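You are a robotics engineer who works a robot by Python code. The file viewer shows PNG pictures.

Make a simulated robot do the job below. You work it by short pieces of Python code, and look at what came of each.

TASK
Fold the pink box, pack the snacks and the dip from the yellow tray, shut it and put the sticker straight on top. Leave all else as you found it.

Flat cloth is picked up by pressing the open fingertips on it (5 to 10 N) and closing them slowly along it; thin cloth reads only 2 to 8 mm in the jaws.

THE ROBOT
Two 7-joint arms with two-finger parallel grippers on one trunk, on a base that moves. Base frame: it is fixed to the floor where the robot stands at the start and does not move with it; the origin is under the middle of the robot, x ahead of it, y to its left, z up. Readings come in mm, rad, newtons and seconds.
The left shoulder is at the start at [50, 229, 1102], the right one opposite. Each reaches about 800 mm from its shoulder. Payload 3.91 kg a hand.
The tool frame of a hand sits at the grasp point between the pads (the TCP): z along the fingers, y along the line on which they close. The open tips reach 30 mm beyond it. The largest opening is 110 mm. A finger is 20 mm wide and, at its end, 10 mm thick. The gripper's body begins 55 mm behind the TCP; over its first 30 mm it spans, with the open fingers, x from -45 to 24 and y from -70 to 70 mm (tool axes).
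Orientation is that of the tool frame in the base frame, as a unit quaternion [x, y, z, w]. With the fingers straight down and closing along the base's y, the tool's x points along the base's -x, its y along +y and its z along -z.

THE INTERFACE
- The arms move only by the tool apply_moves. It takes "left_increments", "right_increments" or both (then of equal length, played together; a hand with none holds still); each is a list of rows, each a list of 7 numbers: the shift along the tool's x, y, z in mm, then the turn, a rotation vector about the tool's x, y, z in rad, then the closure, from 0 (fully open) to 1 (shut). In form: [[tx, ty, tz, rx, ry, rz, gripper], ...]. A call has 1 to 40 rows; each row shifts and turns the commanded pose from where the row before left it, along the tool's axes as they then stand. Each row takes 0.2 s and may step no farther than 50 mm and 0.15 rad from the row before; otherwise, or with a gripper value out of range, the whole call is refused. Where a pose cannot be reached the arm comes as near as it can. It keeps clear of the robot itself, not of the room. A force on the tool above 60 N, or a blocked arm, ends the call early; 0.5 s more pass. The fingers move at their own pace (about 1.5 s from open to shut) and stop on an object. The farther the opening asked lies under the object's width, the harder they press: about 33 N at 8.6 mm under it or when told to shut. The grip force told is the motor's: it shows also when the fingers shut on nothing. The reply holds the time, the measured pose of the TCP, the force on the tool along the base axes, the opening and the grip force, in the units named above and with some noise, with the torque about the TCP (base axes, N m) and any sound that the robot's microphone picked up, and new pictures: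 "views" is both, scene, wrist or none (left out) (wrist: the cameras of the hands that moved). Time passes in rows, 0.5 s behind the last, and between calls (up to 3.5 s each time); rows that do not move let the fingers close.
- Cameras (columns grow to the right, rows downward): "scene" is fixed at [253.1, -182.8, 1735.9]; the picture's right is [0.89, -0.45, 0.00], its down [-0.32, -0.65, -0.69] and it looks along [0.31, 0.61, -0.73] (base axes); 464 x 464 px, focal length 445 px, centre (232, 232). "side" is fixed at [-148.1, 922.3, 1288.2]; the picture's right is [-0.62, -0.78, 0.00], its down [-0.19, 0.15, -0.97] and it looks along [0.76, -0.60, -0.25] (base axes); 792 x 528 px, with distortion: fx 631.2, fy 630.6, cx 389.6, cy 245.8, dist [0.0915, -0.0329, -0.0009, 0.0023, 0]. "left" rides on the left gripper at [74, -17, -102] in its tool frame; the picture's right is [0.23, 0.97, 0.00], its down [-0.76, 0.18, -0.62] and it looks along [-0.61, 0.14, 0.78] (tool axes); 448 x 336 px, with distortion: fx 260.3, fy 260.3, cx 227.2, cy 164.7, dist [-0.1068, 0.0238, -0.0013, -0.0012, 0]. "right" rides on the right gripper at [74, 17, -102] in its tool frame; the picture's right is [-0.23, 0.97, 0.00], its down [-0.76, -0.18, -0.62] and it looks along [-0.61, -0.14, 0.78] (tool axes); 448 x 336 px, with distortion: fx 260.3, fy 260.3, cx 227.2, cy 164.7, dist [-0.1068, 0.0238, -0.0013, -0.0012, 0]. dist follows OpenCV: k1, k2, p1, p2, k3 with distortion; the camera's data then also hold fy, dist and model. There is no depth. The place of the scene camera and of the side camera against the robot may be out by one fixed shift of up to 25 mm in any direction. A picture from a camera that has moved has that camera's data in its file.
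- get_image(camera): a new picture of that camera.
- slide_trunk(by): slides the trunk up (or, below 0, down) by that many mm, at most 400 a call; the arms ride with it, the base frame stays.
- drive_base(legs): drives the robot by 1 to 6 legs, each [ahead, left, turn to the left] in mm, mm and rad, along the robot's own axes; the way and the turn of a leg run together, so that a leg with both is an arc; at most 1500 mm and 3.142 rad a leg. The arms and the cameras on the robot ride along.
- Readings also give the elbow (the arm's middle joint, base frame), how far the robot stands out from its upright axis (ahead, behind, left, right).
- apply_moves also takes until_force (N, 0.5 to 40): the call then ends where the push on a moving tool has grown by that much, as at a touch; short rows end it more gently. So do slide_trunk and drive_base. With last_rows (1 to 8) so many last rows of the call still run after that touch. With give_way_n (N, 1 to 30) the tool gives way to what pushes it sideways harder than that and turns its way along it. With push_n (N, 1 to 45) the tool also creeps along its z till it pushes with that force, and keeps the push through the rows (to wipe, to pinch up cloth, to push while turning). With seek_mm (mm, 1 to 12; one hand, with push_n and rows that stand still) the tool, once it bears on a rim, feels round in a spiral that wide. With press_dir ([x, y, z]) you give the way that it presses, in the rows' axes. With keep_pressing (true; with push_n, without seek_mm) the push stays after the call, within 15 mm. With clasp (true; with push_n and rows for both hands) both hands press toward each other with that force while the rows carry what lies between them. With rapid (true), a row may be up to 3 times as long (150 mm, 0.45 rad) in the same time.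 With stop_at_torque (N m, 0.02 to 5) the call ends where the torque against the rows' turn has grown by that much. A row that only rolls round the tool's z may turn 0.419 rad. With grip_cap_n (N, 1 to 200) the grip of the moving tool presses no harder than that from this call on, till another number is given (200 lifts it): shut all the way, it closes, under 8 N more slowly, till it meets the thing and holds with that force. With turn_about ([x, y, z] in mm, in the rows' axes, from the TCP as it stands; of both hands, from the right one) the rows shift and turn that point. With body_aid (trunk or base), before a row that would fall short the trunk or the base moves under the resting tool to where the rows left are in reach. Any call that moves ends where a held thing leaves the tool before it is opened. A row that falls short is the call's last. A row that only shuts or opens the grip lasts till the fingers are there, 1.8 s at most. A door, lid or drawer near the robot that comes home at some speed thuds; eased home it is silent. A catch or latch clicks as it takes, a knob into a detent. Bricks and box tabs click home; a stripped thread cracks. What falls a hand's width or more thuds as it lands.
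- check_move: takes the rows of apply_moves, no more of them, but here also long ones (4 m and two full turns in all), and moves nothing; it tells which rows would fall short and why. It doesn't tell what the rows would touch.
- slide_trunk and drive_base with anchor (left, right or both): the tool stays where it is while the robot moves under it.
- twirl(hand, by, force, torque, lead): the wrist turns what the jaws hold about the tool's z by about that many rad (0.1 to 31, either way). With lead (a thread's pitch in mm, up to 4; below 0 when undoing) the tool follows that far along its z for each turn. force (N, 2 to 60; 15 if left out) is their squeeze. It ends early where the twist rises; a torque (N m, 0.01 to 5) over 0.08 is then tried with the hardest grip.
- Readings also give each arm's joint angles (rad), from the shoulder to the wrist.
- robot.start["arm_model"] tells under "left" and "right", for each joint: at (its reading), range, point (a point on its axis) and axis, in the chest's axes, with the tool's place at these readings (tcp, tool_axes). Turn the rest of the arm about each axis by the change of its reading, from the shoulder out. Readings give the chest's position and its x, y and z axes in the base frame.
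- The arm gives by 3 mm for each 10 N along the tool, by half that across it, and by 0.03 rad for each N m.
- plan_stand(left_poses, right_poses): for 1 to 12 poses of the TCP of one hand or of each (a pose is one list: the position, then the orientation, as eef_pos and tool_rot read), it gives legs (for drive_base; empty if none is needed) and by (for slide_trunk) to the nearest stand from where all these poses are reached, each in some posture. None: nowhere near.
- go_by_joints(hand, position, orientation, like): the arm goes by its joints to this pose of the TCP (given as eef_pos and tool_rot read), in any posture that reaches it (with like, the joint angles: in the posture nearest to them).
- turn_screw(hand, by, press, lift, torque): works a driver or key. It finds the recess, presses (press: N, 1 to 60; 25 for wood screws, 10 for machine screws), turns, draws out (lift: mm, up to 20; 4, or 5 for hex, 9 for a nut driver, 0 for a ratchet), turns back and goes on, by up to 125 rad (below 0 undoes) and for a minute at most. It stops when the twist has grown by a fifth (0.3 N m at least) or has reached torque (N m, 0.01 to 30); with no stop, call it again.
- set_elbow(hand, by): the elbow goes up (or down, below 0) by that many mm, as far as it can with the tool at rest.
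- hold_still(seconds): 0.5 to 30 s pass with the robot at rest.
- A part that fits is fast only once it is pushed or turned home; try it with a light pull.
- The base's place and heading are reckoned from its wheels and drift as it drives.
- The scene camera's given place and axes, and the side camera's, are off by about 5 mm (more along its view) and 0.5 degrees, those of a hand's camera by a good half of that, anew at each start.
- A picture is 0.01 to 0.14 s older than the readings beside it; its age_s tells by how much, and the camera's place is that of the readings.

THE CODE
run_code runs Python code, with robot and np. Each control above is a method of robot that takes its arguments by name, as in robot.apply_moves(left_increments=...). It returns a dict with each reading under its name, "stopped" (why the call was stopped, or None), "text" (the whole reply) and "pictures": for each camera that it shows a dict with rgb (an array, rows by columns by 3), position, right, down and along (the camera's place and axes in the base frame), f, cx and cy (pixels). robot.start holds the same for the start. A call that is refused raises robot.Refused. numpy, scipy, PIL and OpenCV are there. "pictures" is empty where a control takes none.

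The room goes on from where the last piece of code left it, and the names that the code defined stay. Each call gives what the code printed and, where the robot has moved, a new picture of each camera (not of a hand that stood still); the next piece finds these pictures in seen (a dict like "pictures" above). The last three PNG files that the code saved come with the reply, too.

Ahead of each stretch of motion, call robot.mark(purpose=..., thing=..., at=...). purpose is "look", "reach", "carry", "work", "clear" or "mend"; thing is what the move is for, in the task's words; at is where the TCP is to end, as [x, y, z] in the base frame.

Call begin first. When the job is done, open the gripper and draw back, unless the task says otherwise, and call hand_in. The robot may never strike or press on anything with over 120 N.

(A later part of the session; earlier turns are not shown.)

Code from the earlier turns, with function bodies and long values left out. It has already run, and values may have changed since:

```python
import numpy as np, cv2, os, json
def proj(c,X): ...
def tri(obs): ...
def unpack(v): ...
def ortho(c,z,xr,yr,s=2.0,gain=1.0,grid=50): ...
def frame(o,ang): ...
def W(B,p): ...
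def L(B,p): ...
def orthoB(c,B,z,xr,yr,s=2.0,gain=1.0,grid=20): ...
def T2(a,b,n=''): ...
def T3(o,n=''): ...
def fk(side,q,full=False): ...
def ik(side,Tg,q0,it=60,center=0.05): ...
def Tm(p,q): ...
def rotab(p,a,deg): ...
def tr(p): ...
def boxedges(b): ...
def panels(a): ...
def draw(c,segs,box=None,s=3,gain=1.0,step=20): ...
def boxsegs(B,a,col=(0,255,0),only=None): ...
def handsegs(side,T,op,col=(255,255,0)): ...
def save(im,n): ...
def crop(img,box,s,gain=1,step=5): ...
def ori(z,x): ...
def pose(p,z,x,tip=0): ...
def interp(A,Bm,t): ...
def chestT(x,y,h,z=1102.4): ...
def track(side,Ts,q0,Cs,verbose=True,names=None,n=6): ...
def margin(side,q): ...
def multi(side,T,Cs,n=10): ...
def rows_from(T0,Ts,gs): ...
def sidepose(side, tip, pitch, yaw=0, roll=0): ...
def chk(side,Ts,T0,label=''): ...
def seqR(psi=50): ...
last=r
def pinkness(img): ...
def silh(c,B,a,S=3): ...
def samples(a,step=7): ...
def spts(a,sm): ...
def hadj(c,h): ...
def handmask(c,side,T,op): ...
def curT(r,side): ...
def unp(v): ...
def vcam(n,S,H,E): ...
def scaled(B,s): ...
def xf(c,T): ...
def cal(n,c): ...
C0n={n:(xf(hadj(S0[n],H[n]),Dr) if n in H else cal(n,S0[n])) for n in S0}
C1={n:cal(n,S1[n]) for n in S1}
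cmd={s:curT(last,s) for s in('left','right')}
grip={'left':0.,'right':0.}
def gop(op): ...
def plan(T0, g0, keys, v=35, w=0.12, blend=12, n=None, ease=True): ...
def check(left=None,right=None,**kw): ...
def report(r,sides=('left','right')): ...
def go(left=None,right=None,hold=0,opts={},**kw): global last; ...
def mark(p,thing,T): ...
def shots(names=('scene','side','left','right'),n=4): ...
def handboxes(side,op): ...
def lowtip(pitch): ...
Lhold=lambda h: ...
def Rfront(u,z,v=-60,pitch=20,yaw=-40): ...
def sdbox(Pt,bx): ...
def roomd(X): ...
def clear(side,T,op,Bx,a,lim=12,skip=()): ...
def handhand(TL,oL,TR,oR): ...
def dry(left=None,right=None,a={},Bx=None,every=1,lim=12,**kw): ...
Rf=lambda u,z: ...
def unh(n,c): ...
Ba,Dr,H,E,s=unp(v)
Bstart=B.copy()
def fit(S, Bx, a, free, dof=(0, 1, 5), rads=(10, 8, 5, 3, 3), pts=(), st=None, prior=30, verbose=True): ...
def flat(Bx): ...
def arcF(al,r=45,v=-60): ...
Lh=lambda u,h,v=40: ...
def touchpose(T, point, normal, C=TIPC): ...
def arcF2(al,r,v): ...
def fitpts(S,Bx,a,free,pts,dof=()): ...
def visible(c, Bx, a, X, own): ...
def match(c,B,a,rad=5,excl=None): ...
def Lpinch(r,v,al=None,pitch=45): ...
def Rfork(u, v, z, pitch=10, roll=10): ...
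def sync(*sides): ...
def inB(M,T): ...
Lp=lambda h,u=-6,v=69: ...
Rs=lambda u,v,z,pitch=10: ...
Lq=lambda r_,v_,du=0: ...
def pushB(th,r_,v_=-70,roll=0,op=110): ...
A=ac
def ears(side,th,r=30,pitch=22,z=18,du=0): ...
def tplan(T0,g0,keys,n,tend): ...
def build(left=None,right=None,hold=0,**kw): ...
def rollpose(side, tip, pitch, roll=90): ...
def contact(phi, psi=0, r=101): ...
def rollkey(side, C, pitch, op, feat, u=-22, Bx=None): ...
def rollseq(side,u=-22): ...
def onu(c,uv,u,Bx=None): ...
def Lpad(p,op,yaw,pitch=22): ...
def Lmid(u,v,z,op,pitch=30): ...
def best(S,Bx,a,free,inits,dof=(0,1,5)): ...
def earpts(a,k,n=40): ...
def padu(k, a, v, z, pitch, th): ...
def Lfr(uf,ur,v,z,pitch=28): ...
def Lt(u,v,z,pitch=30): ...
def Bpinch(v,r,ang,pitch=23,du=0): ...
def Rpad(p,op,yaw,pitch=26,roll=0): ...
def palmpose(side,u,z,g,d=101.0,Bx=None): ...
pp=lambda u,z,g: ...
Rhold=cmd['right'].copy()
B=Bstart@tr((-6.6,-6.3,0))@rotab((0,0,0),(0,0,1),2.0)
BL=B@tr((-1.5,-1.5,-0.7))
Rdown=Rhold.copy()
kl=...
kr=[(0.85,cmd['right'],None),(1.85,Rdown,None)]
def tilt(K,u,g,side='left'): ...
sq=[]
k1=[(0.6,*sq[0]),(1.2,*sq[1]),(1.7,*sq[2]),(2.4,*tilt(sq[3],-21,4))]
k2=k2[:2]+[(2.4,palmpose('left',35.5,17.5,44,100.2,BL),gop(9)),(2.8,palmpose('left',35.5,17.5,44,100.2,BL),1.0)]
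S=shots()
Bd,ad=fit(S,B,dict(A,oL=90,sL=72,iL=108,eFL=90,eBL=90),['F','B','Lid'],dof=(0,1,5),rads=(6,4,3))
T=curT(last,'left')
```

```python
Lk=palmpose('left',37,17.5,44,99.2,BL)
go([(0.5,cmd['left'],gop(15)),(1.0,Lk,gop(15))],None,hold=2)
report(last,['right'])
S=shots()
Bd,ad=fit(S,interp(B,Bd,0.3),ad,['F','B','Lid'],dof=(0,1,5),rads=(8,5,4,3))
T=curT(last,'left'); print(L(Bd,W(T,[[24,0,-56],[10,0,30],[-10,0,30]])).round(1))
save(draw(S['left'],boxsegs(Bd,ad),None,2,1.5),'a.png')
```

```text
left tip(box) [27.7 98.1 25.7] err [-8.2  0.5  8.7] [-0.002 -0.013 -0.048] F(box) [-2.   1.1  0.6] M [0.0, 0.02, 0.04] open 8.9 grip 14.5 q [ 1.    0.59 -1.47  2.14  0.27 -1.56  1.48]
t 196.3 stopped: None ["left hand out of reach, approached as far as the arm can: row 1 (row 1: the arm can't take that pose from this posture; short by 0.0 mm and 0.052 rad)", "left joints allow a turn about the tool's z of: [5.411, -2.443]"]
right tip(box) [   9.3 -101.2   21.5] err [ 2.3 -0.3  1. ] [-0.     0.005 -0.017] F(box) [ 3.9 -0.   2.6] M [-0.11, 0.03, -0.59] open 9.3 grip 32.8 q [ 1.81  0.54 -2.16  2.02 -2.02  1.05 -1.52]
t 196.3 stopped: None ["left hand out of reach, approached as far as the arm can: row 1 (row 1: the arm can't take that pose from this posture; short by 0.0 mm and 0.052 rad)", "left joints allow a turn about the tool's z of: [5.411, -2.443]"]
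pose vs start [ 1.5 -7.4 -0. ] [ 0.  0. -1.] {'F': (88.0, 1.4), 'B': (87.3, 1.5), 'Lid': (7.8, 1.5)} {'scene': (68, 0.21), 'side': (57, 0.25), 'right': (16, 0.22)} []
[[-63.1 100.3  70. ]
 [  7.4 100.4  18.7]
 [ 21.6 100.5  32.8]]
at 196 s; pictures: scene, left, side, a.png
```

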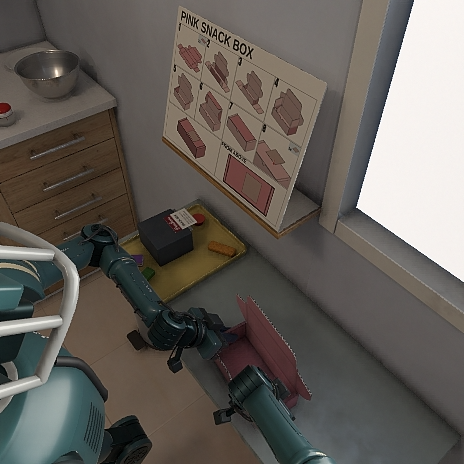

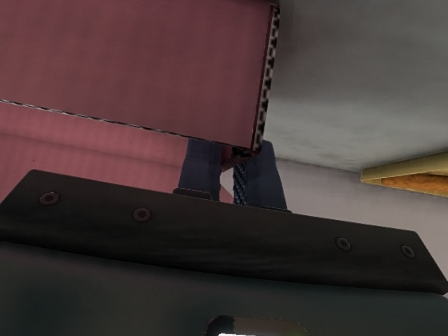

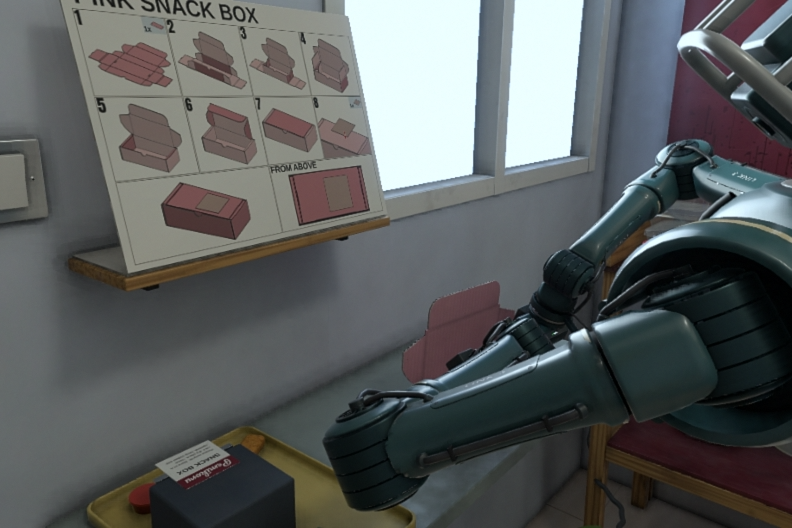

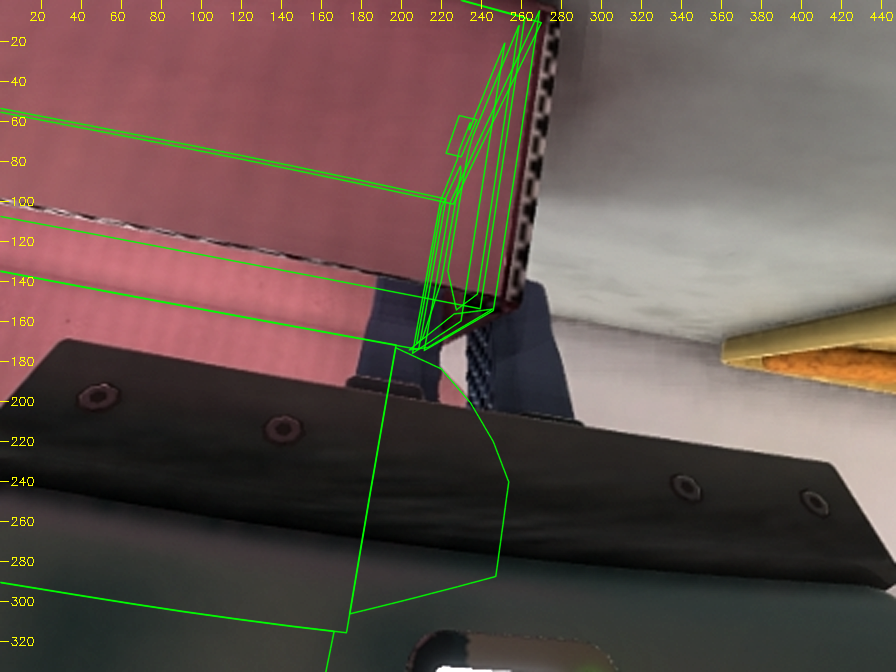

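```python
print(last['text'])
for rows in ([[0,0,0,0,0,0,1]],[[0,0,10,0,0,0,1]],[[0,0,22,0,0,0,1]],[[0,0,0,0,0.1,0,1]],[[0,0,0,0,-0.1,0,1]],[[0,0,0,0.05,0,0,1]],[[0,0,0,-0.05,0,0,1]],[[0,0,0,0,0,0.05,1]],[[0,0,0,0,0,-0.05,1]]):
    print(rows,robot.check_move(left_increments=rows)['text'][:400])
```

```text
time: 196.3
left_eef_pos: [467.3, 319.7, 830.6]
left_tool_rot: [-0.039, 0.924, 0.014, 0.38]
left_ft_force: [-2.1, 0.8, 0.6]
left_wrist_torque: [0.0, 0.02, 0.04]
left_opening: 8.9
left_gripper_force: 14.5
left_joint angles: [0.998, 0.593, -1.47, 2.136, 0.274, -1.555, 1.478]
left_elbow: [270.3, 605.0, 958.5]
left hand out of reach, approached as far as the arm can: row 1 (row 1: the arm can't take that pose from this posture; short by 0.0 mm and 0.052 rad)
right_eef_pos: [485.1, 120.0, 832.9]
right_tool_rot: [-0.057, 0.98, 0.011, 0.188]
right_ft_force: [3.9, 0.5, 2.6]
right_wrist_torque: [-0.11, 0.03, -0.59]
right_opening: 9.3
right_gripper_force: 32.8
right_joint angles: [1.808, 0.536, -2.157, 2.025, -2.018, 1.047, -1.515]
right_elbow: [382.4, -150.5, 1155.8]
left joints allow a turn about the tool's z of: [5.411, -2.443]
trunk travel left (down, up): [-321.0, 182.0]
robot x, y, heading: [28.1, 195.0, 0.094]
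stands out: [476.0, 295.0, 445.0, 442.0]
chest position: [30.4, 192.9, 1101.9]
chest axes: [[0.9957, 0.0929, 0.0001], [-0.0929, 0.9957, -0.0001], [-0.0001, 0.0001, 1.0]]
[[0, 0, 0, 0, 0, 0, 1]] every row is in reach
[[0, 0, 10, 0, 0, 0, 1]] every row is in reach
[[0, 0, 22, 0, 0, 0, 1]] every row is in reach
[[0, 0, 0, 0, 0.1, 0, 1]] every row is in reach
[[0, 0, 0, 0, -0.1, 0, 1]] every row is in reach
[[0, 0, 0, 0.05, 0, 0, 1]] every row is in reach
[[0, 0, 0, -0.05, 0, 0, 1]] every row is in reach
[[0, 0, 0, 0, 0, 0.05, 1]] every row is in reach
[[0, 0, 0, 0, 0, -0.05, 1]] every row is in reach
at 196 s; pictures: scene, side
```

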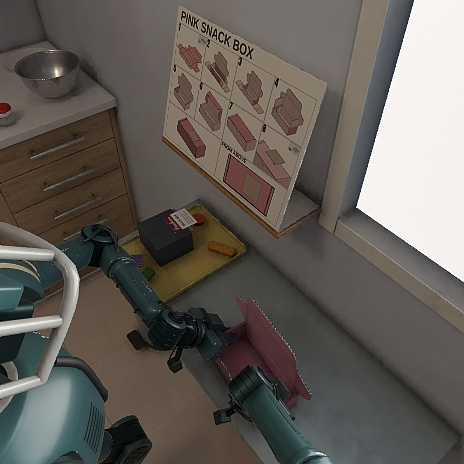

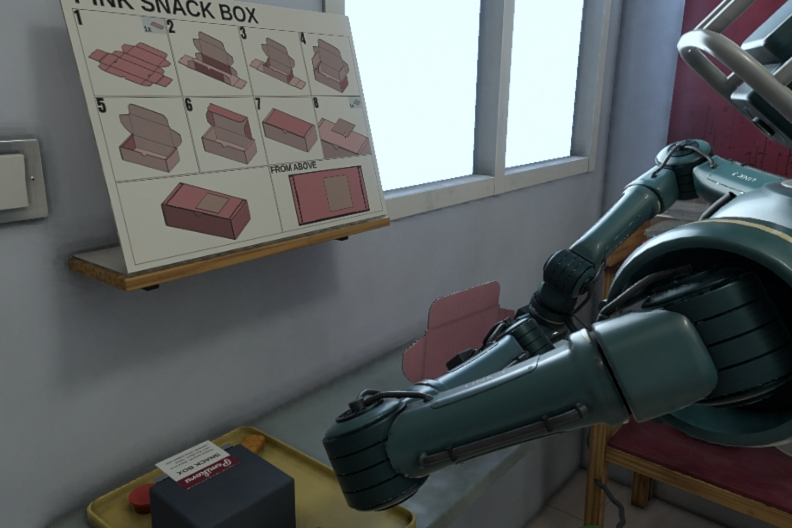

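```python
sync('left'); grip['left']=gop(9)
Lk=palmpose('left',37,18,44,99.5,BL)
go([(0.5,cmd['left'],gop(17)),(1.5,Lk,gop(17))],None,hold=2)
report(last,['right'])
S=shots()
Bd,ad=fit(S,interp(B,Bd,0.3),ad,['F','B','Lid'],dof=(0,1,5),rads=(8,5,4,3))
T=curT(last,'left'); print(L(Bd,W(T,[[24,0,-56],[10,0,30],[-10,0,30]])).round(1))
save(draw(S['left'],boxsegs(Bd,ad),None,2,1.5),'a.png')
```

```text
left tip(box) [41.7 99.2 11.2] err [ 6.1  2.1 -6. ] [-0.005  0.004  0.003] F(box) [-2.6  1.7  4. ] M [-0.04, 0.15, -0.05] open 17.1 grip 0.1 q [ 0.98  0.56 -1.46  2.05  0.27 -1.54  1.49]
t 198.5 stopped: None ["left joints allow a turn about the tool's z of: [5.411, -2.443]", 'heard: click']
right tip(box) [   7.2 -100.1   22.4] err [0.2 0.4 2. ] [ 0.001  0.009 -0.002] F(box) [0.1 0.2 2.3] M [0.04, -0.31, -0.2] open 8.8 grip 33.4 q [ 1.81  0.54 -2.16  2.03 -2.02  1.04 -1.53]
t 198.5 stopped: None ["left joints allow a turn about the tool's z of: [5.411, -2.443]", 'heard: click']
pose vs start [-1.8 -6.4 -0. ] [0.  0.  1.5] {'F': (84.3, 1.5), 'B': (90.5, 1.6), 'Lid': (4.6, 1.7)} {'scene': (67, 0.23), 'side': (55, 0.25), 'right': (15, 0.11)} []
[[-40.8  99.1  56.7]
 [ 28.8  99.7   4.3]
 [ 43.3  99.9  18.1]]
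at 199 s; pictures: scene, left, side, a.png
```

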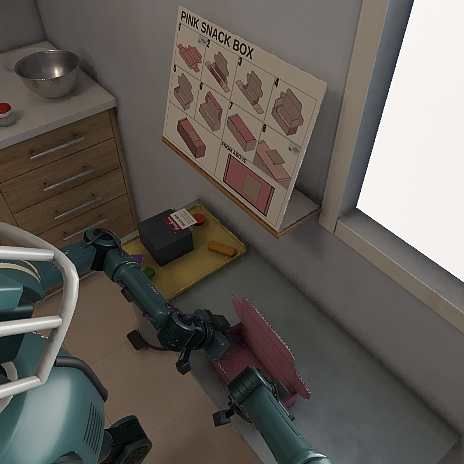

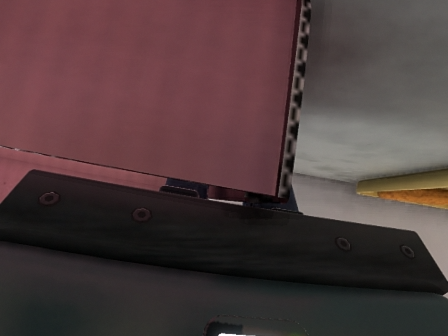

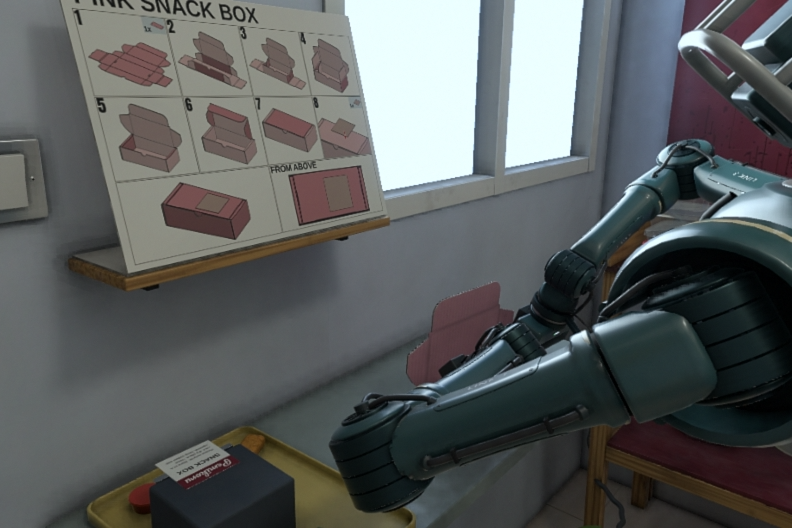

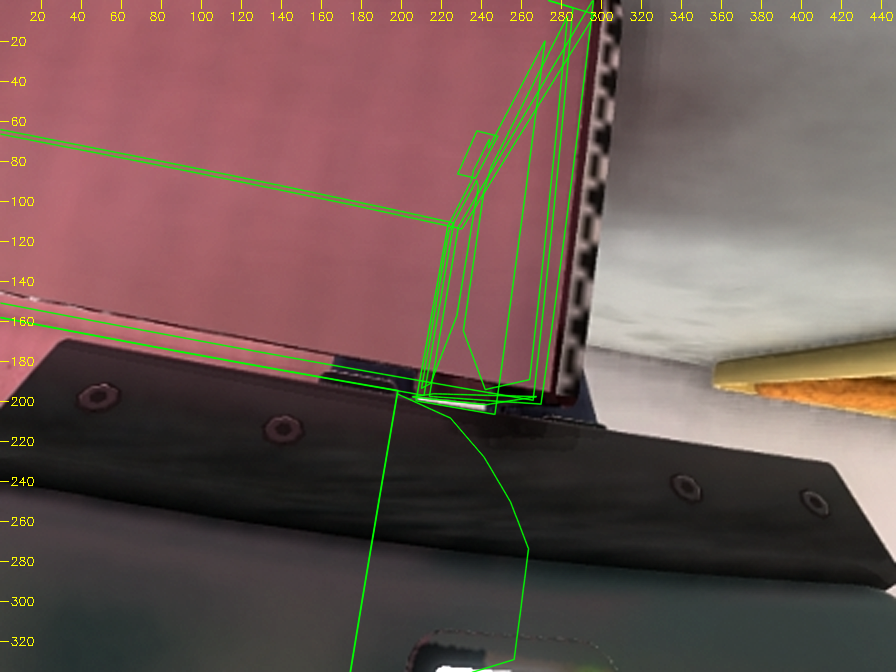

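```python
S=shots(n=8)
save(draw(S['left'],[],(190,160,310,230),10,2.6,step=10),'a.png')
save(draw(S['right'],[],(170,60,290,160),10,1.2,step=10),'b.png')
save(draw(S['scene'],[],(180,290,320,430),7,1.9,step=10),'c.png')
```

```text
at 199 s; pictures: a.png, b.png, c.png
```

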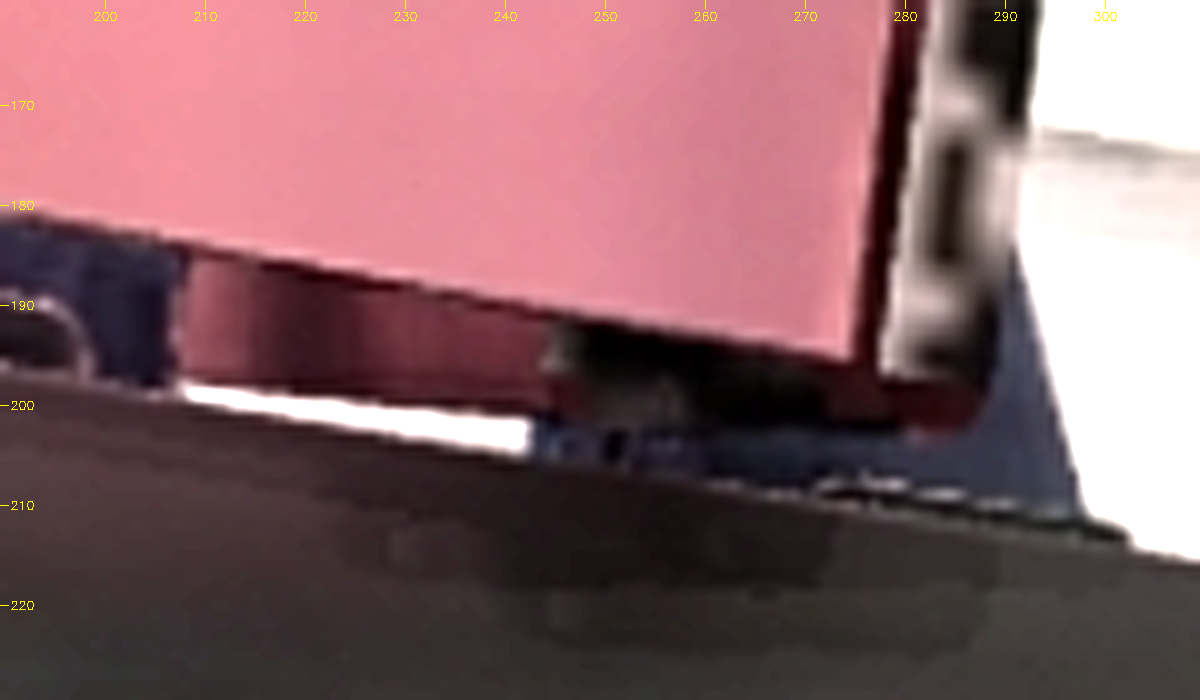

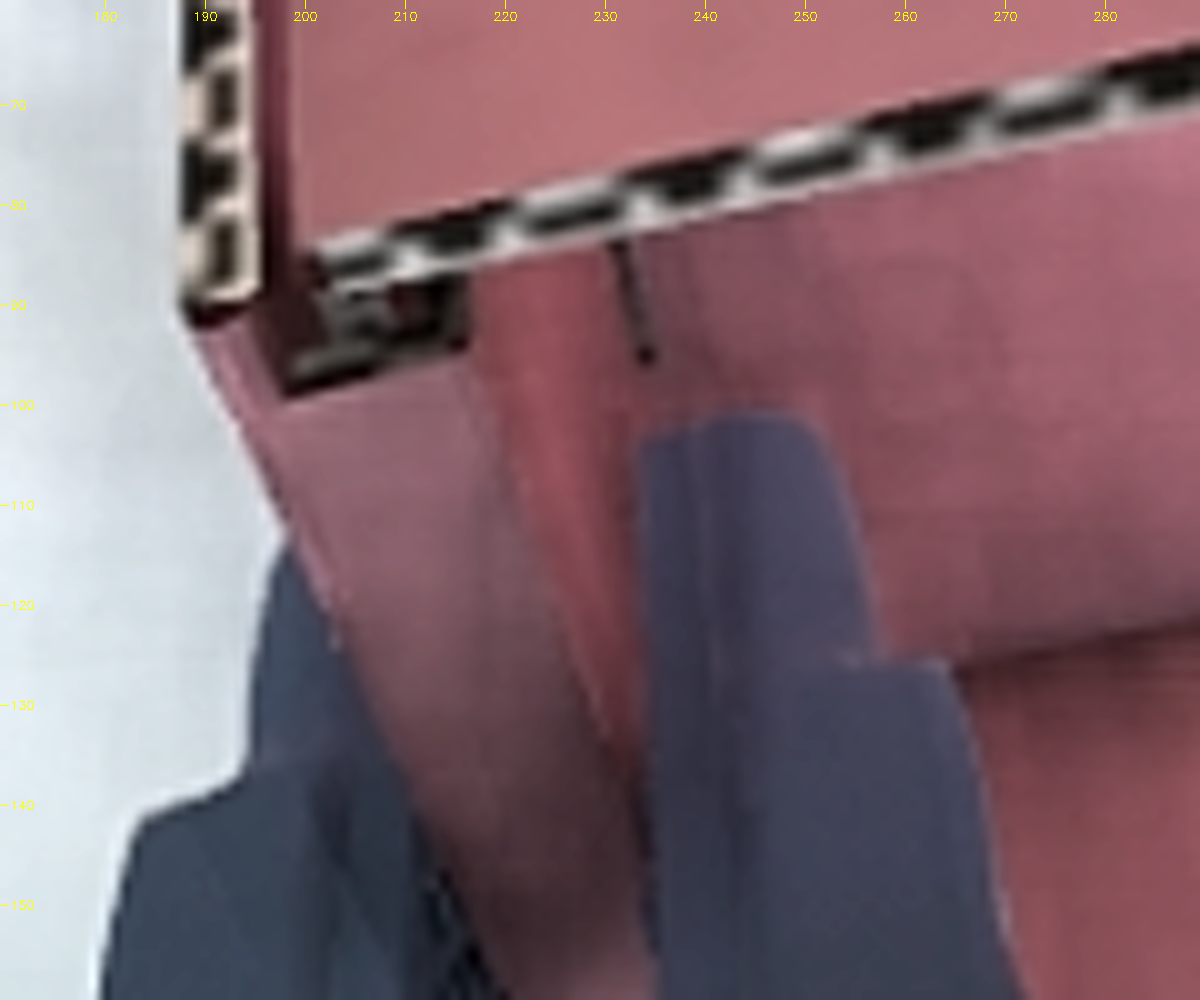

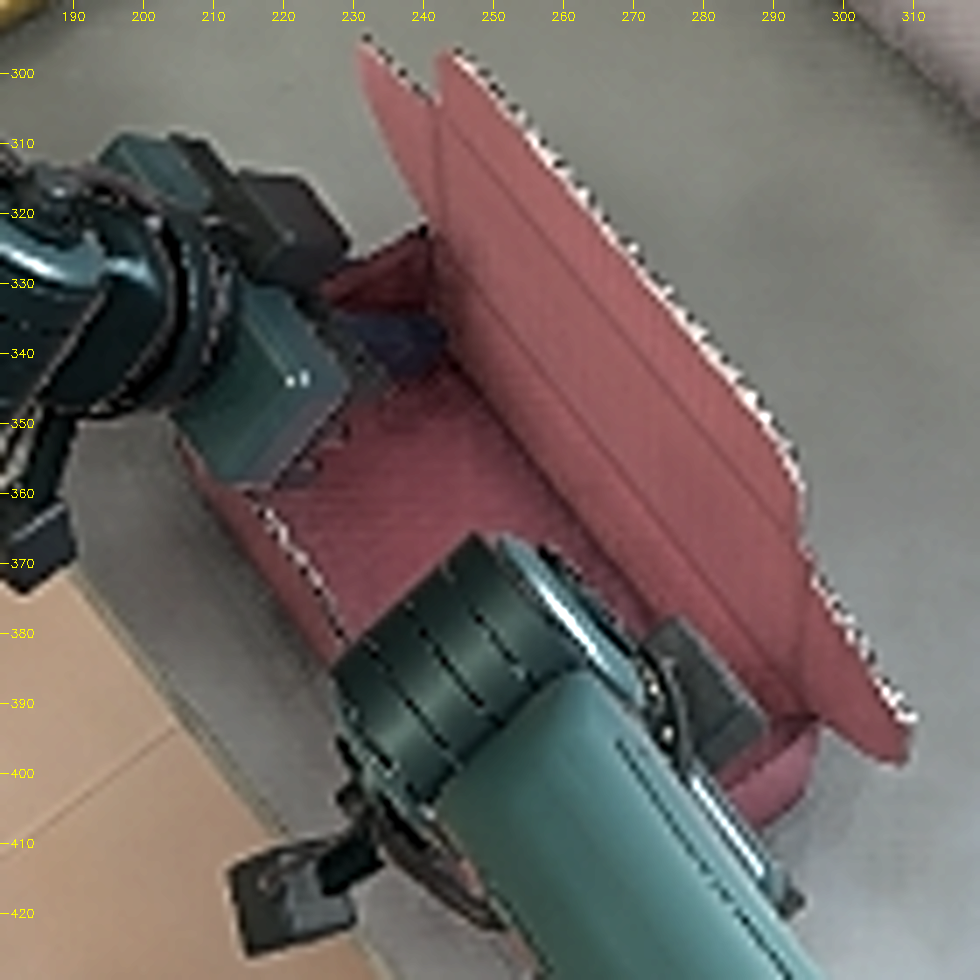

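```python
T=curT(last,'left').copy(); T[:3,3]+=B[:3,:3]@[0.3,-2.9,-2.5]; cmd['left']=T
e=L(B,W(cmd['left'],[24,0,-56])).ravel()
L7=inB(tr((-3,0,-10))@rotab(e,(0,1,0),-3.5),cmd['left'])
check([(1.2,L7,None)])
mark('work','tab of the left side wall',L7)
go([(1.2,L7,None)],None,hold=1)
T=curT(last,'left'); print(L(Bd,W(T,[[24,0,-56],[10,0,30],[-10,0,30]])).round(1))
S=shots(('left',),8)
save(draw(S['left'],[],(190,160,310,230),10,2.6,step=10),'a.png')
```

```text
6 rows: every row is in reach
left tip(box) [45.4 98.5 11.9] err [3.7 2.6 8.6] [0.001 0.011 0.003] F(box) [ 4.   0.9 17.4] M [-0.18, 1.03, -0.04] open 17.1 grip 0.0 q [ 0.97  0.56 -1.48  2.05  0.2  -1.54  1.5 ]
t 200.1 stopped: None ["left joints allow a turn about the tool's z of: [5.411, -2.443]"]
[[-39.3  98.1  53.4]
 [ 32.9  99.    4.6]
 [ 46.6  99.2  19.1]]
at 200 s; pictures: scene, side, a.png
```

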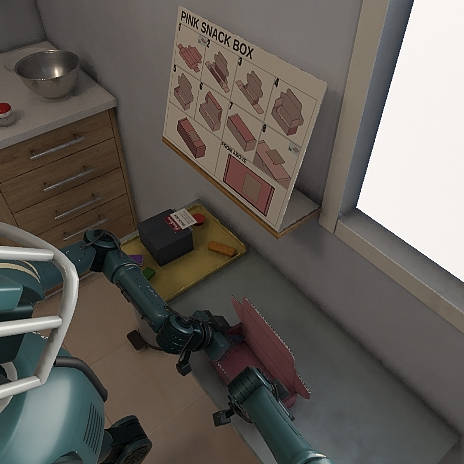

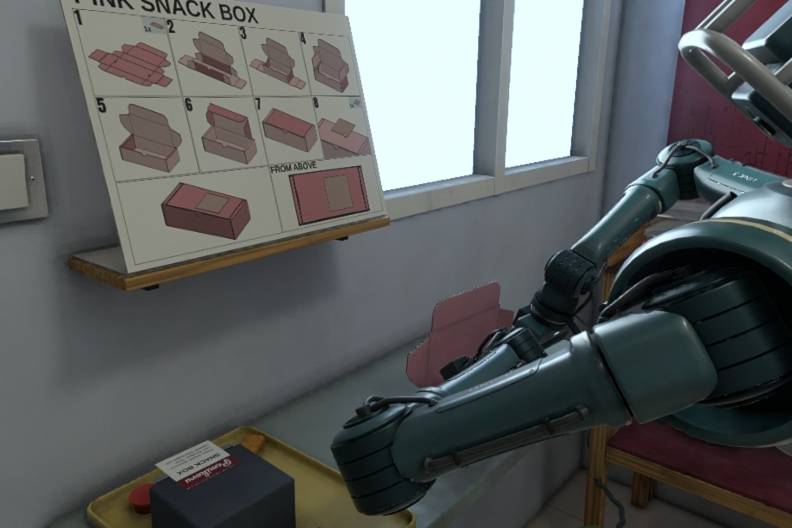

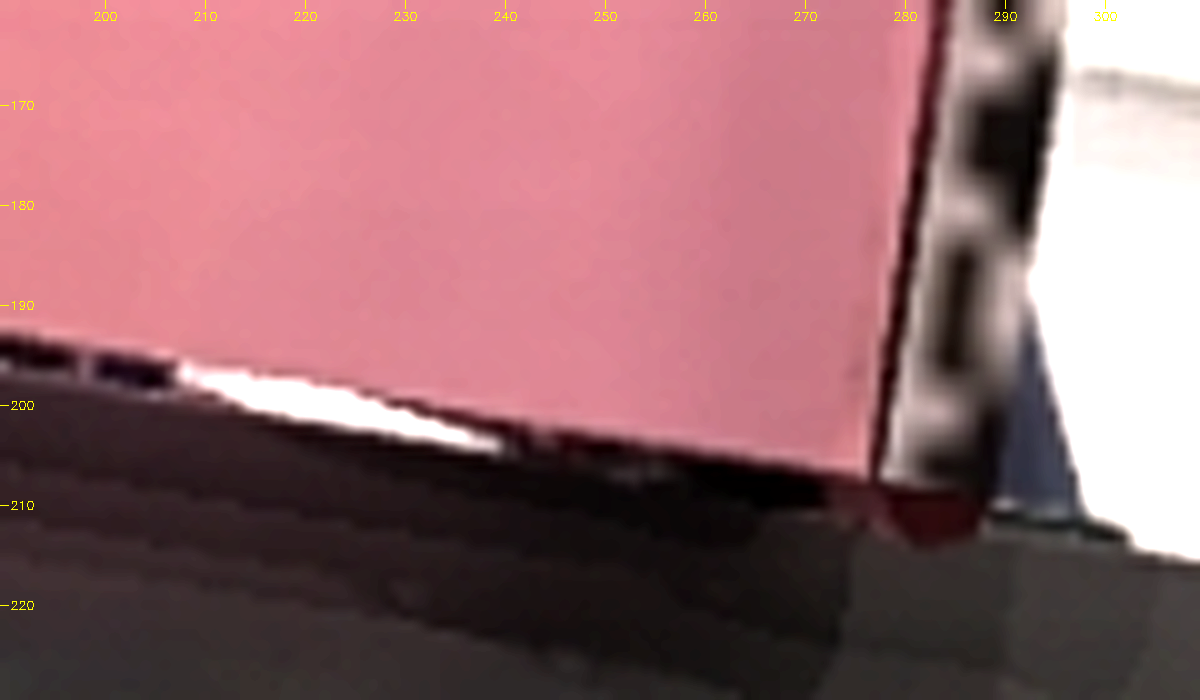

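```python
print(C0n.keys(),C1.keys())
save(draw(C1['left'],[],None,2,1.4),'a.png')
save(draw(C0n['scene'],[],(95,190,255,320),6,1.6,step=10),'b.png')
save(draw(C0n['left'],[],None,2,1.4),'c.png')
```

```text
dict_keys(['scene', 'side', 'left', 'right']) dict_keys(['scene', 'side', 'left', 'right'])
at 200 s; pictures: a.png, b.png, c.png
```

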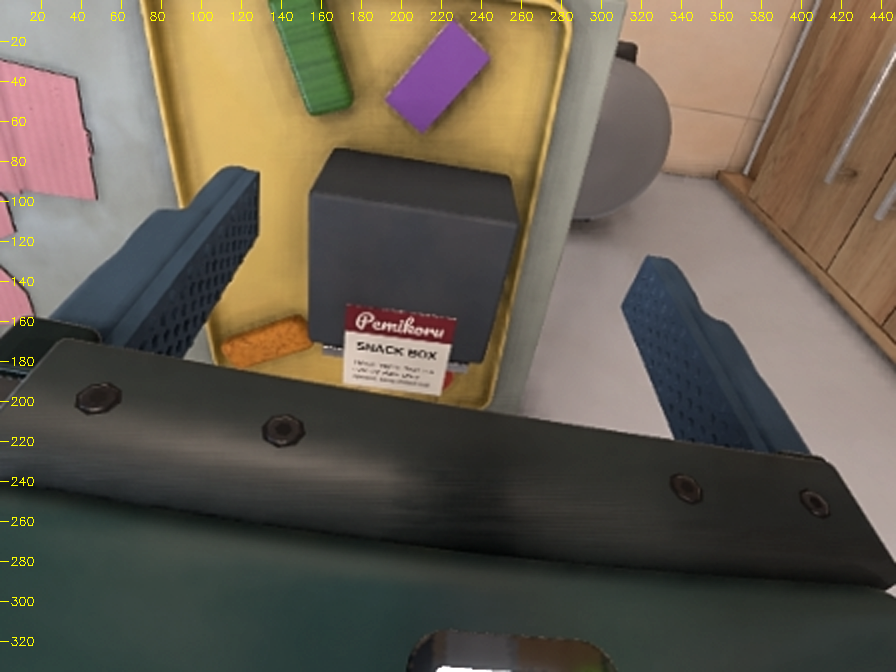

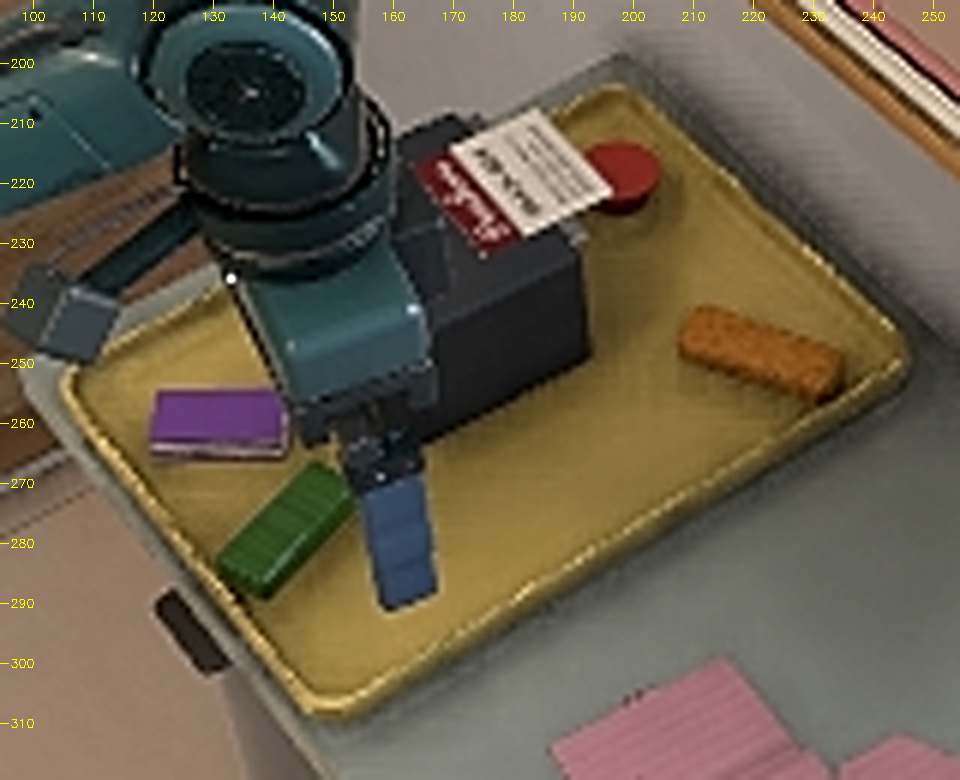

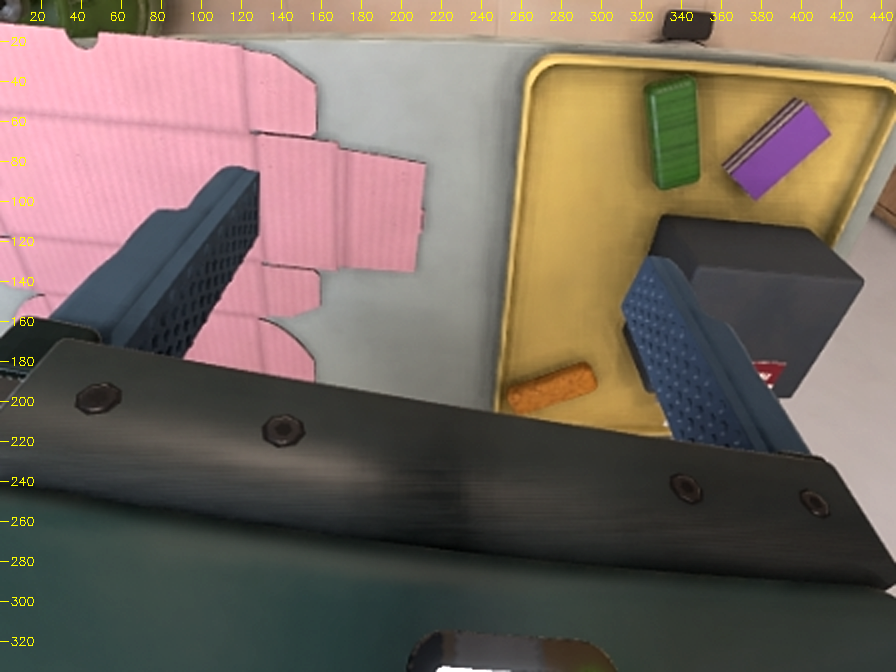

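```python
S=shots(('scene','side'),10)
print(C0n['scene']['position'],S['scene']['position'],C1['scene']['position'],Dr.round(4))
O={'l0':xf(C0n['left'],Dr),'l1':xf(C1['left'],Dr),'sc':xf(C0n['scene'],Dr),'sd':xf(C0n['side'],Dr)}
print(O['sc']['position'])
save(draw(O['l0'],[],(310,25,425,110),9,1.2,step=10),'a.png')
save(draw(O['l1'],[],(125,0,255,75),8,1.2,step=10),'b.png')
save(draw(O['sd'],[],(60,410,420,528),3,1.8,step=20),'c.png')
```

```text
[ 231.28358477 -170.45396044 1748.76657177] [ 234.08207618 -170.00887183 1750.10308766] [ 231.28390419 -170.35396095 1748.76657177] [[ 1.0000e+00  2.9000e-03  0.0000e+00 -3.2332e+00]
 [-2.9000e-03  1.0000e+00  0.0000e+00 -2.5776e+00]
 [ 0.0000e+00  0.0000e+00  1.0000e+00  0.0000e+00]
 [ 0.0000e+00  0.0000e+00  0.0000e+00  1.0000e+00]]
[ 227.55367823 -173.70343856 1748.76657177]
at 200 s; pictures: a.png, b.png, c.png
```

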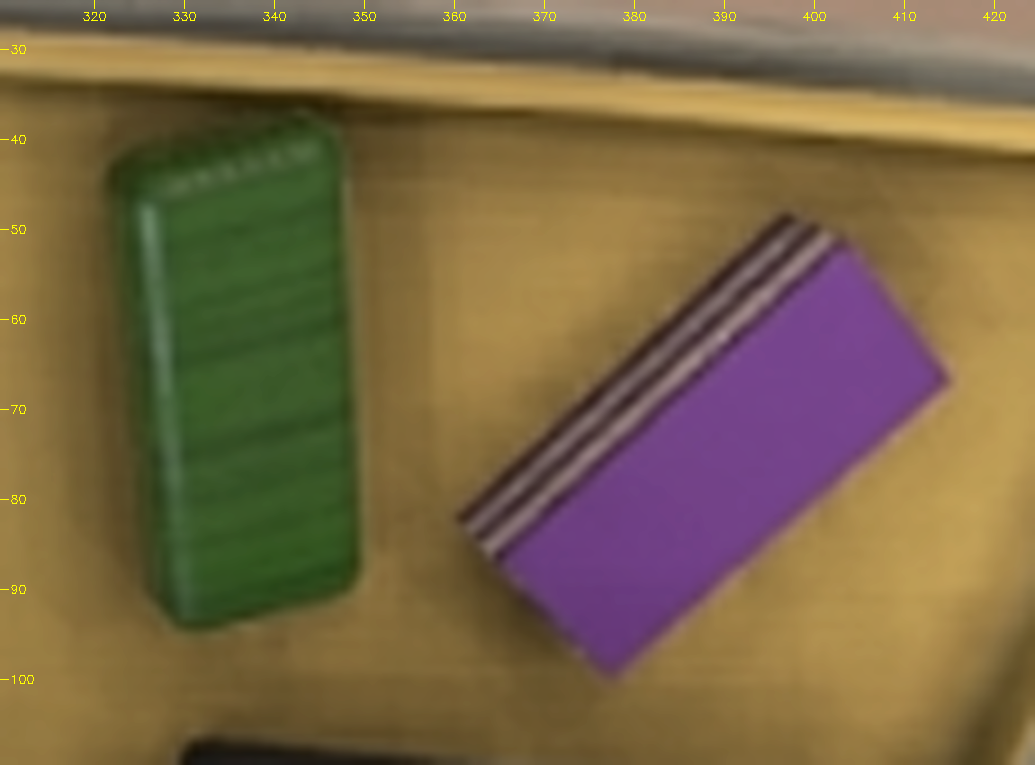

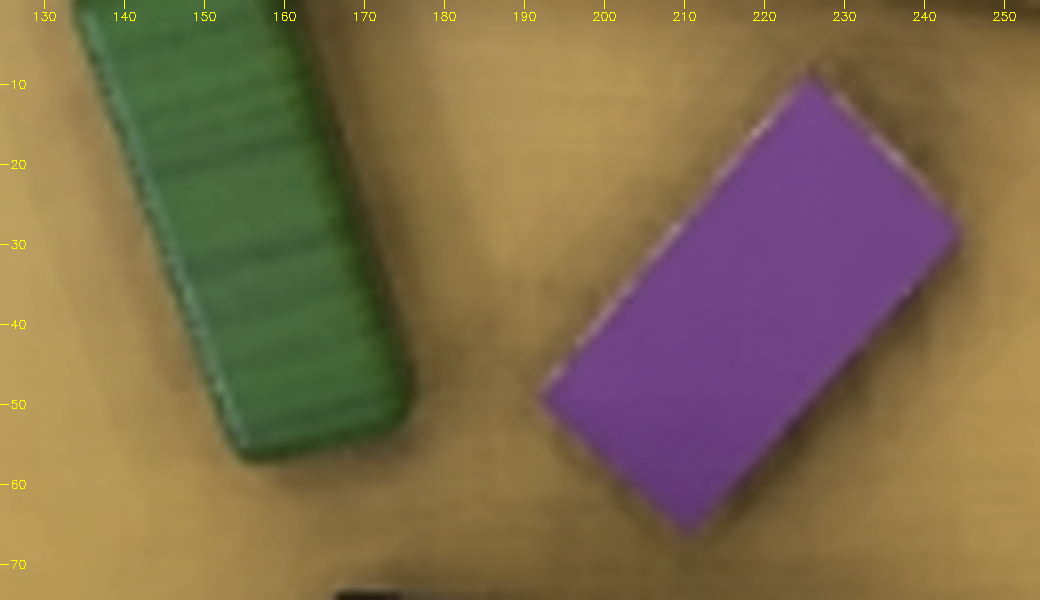

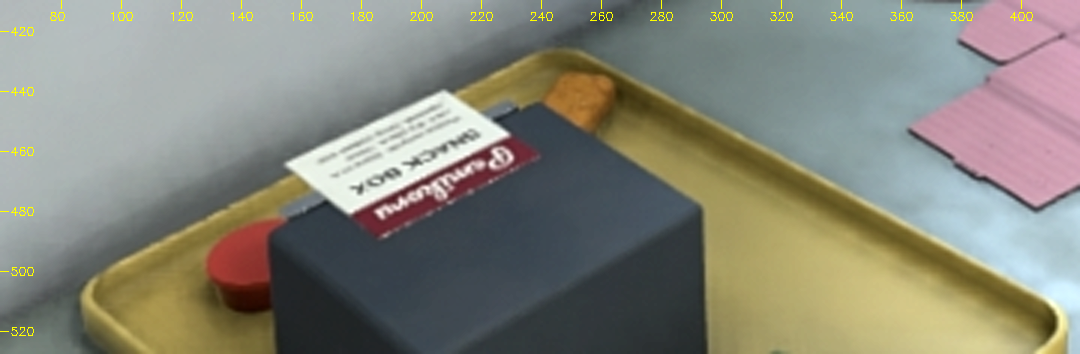

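```python
O['sc']=dict(S['scene'],rgb=C0n['scene']['rgb']); O['sd']=dict(S['side'],rgb=C0n['side']['rgb'])
PW=[]
for a,b in(((402.7,51),(225.7,8.3)),((415.2,66.7),(244.8,28.5)),((377.5,100),(210.5,66.5)),((365,87.3),(192,49.3))):
    X,e=tri([(O['l0'],a),(O['l1'],b)]); PW.append(X); print(X.round(1),e,proj(O['sc'],X).round(1))
PW=np.array(PW); print(np.linalg.norm(PW-np.roll(PW,1,0),axis=1).round(1),PW.mean(0))
X,e=tri([(O['l0'],(329.5,93.5)),(O['l1'],(155.5,56))]); print('green',X,e)
ims=[ortho(O[k],798,(290,440),(540,740),2.5,g,25) for k,g in(('l0',1.2),('l1',1.2))]+[ortho(O['sc'],798,(290,440),(540,740),2.5,1.6,25)]
save(np.vstack([np.hstack(ims[:2]),np.hstack([ims[2],ims[2]*0])]),'a.png')
ims=[ortho(O[k],800,(520,650),(540,790),2.2,g,25) for k,g in(('l0',1.2),('l1',1.2),('sc',1.7),('sd',2.0))]
save(np.vstack([np.hstack(ims[:2]),np.hstack(ims[2:])]),'b.png')
```

```text
[308.  658.2 802.7] [array([-0.1,  0.3]), array([ 0.1, -0.3])] [[118.8 264.5]]
[320.5 685.1 804.9] [array([-0.2,  0.4]), array([ 0.1, -0.5])] [[120.2 255.8]]
[374.5 660.5 805.3] [array([-0.1,  0.3]), array([ 0.1, -0.3])] [[141.7 255.1]]
[362.5 634.  804.3] [array([ 0. , -0.1]), array([-0. ,  0.2])] [[140.6 263.5]]
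[59.7 29.7 59.4 29.1] [341.3628375  659.45730325 804.28749121]
green [384.35361019 593.14094203 800.09970135] [array([-0. ,  0.2]), array([ 0. , -0.2])]
at 200 s; pictures: a.png, b.png
```

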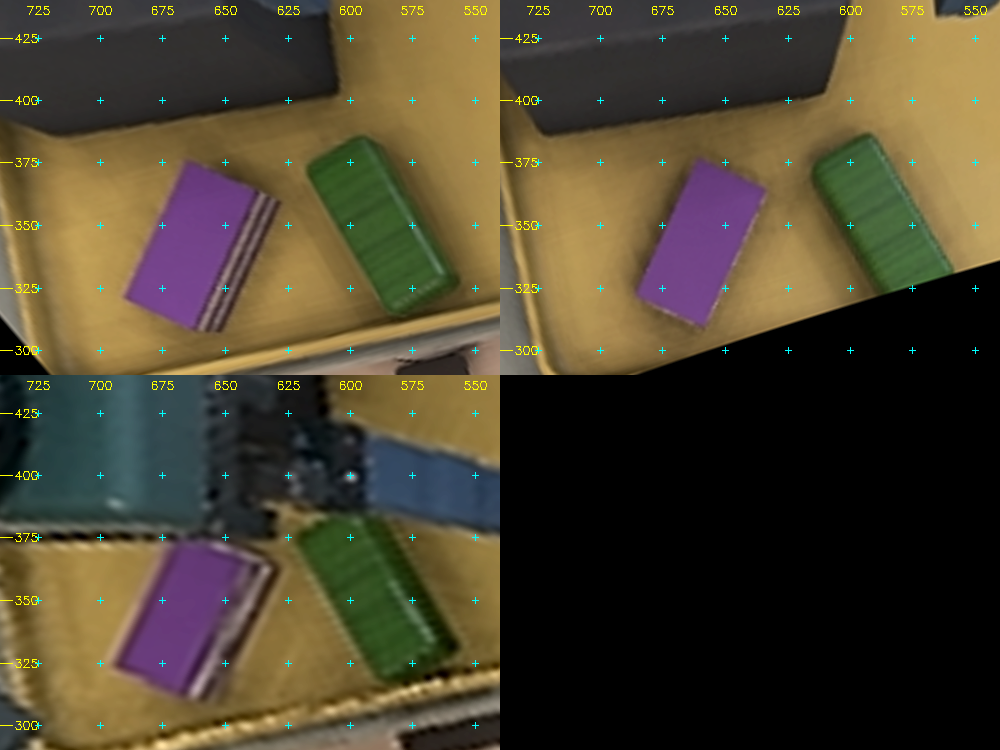

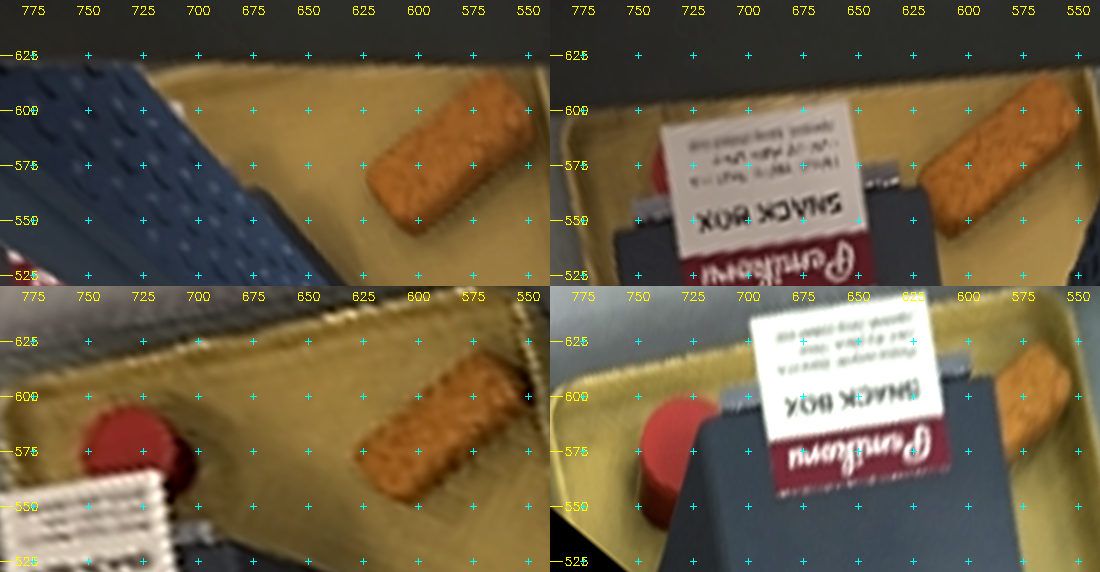

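```python
pics={n:robot.get_image(camera=n)['pictures'][n] for n in ['scene','side','left','right']}
from PIL import Image
save(cv2.resize(pics['scene']['rgb'],None,fx=2,fy=2,interpolation=cv2.INTER_CUBIC),'a.png')
save(cv2.resize(pics['side']['rgb'],None,fx=1.6,fy=1.6,interpolation=cv2.INTER_CUBIC),'b.png')
save(np.hstack([cv2.resize(pics[k]['rgb'],None,fx=1.6,fy=1.6,interpolation=cv2.INTER_CUBIC) for k in ['left','right']]),'c.png')
```

```text
at 200 s; pictures: a.png, b.png, c.png
```

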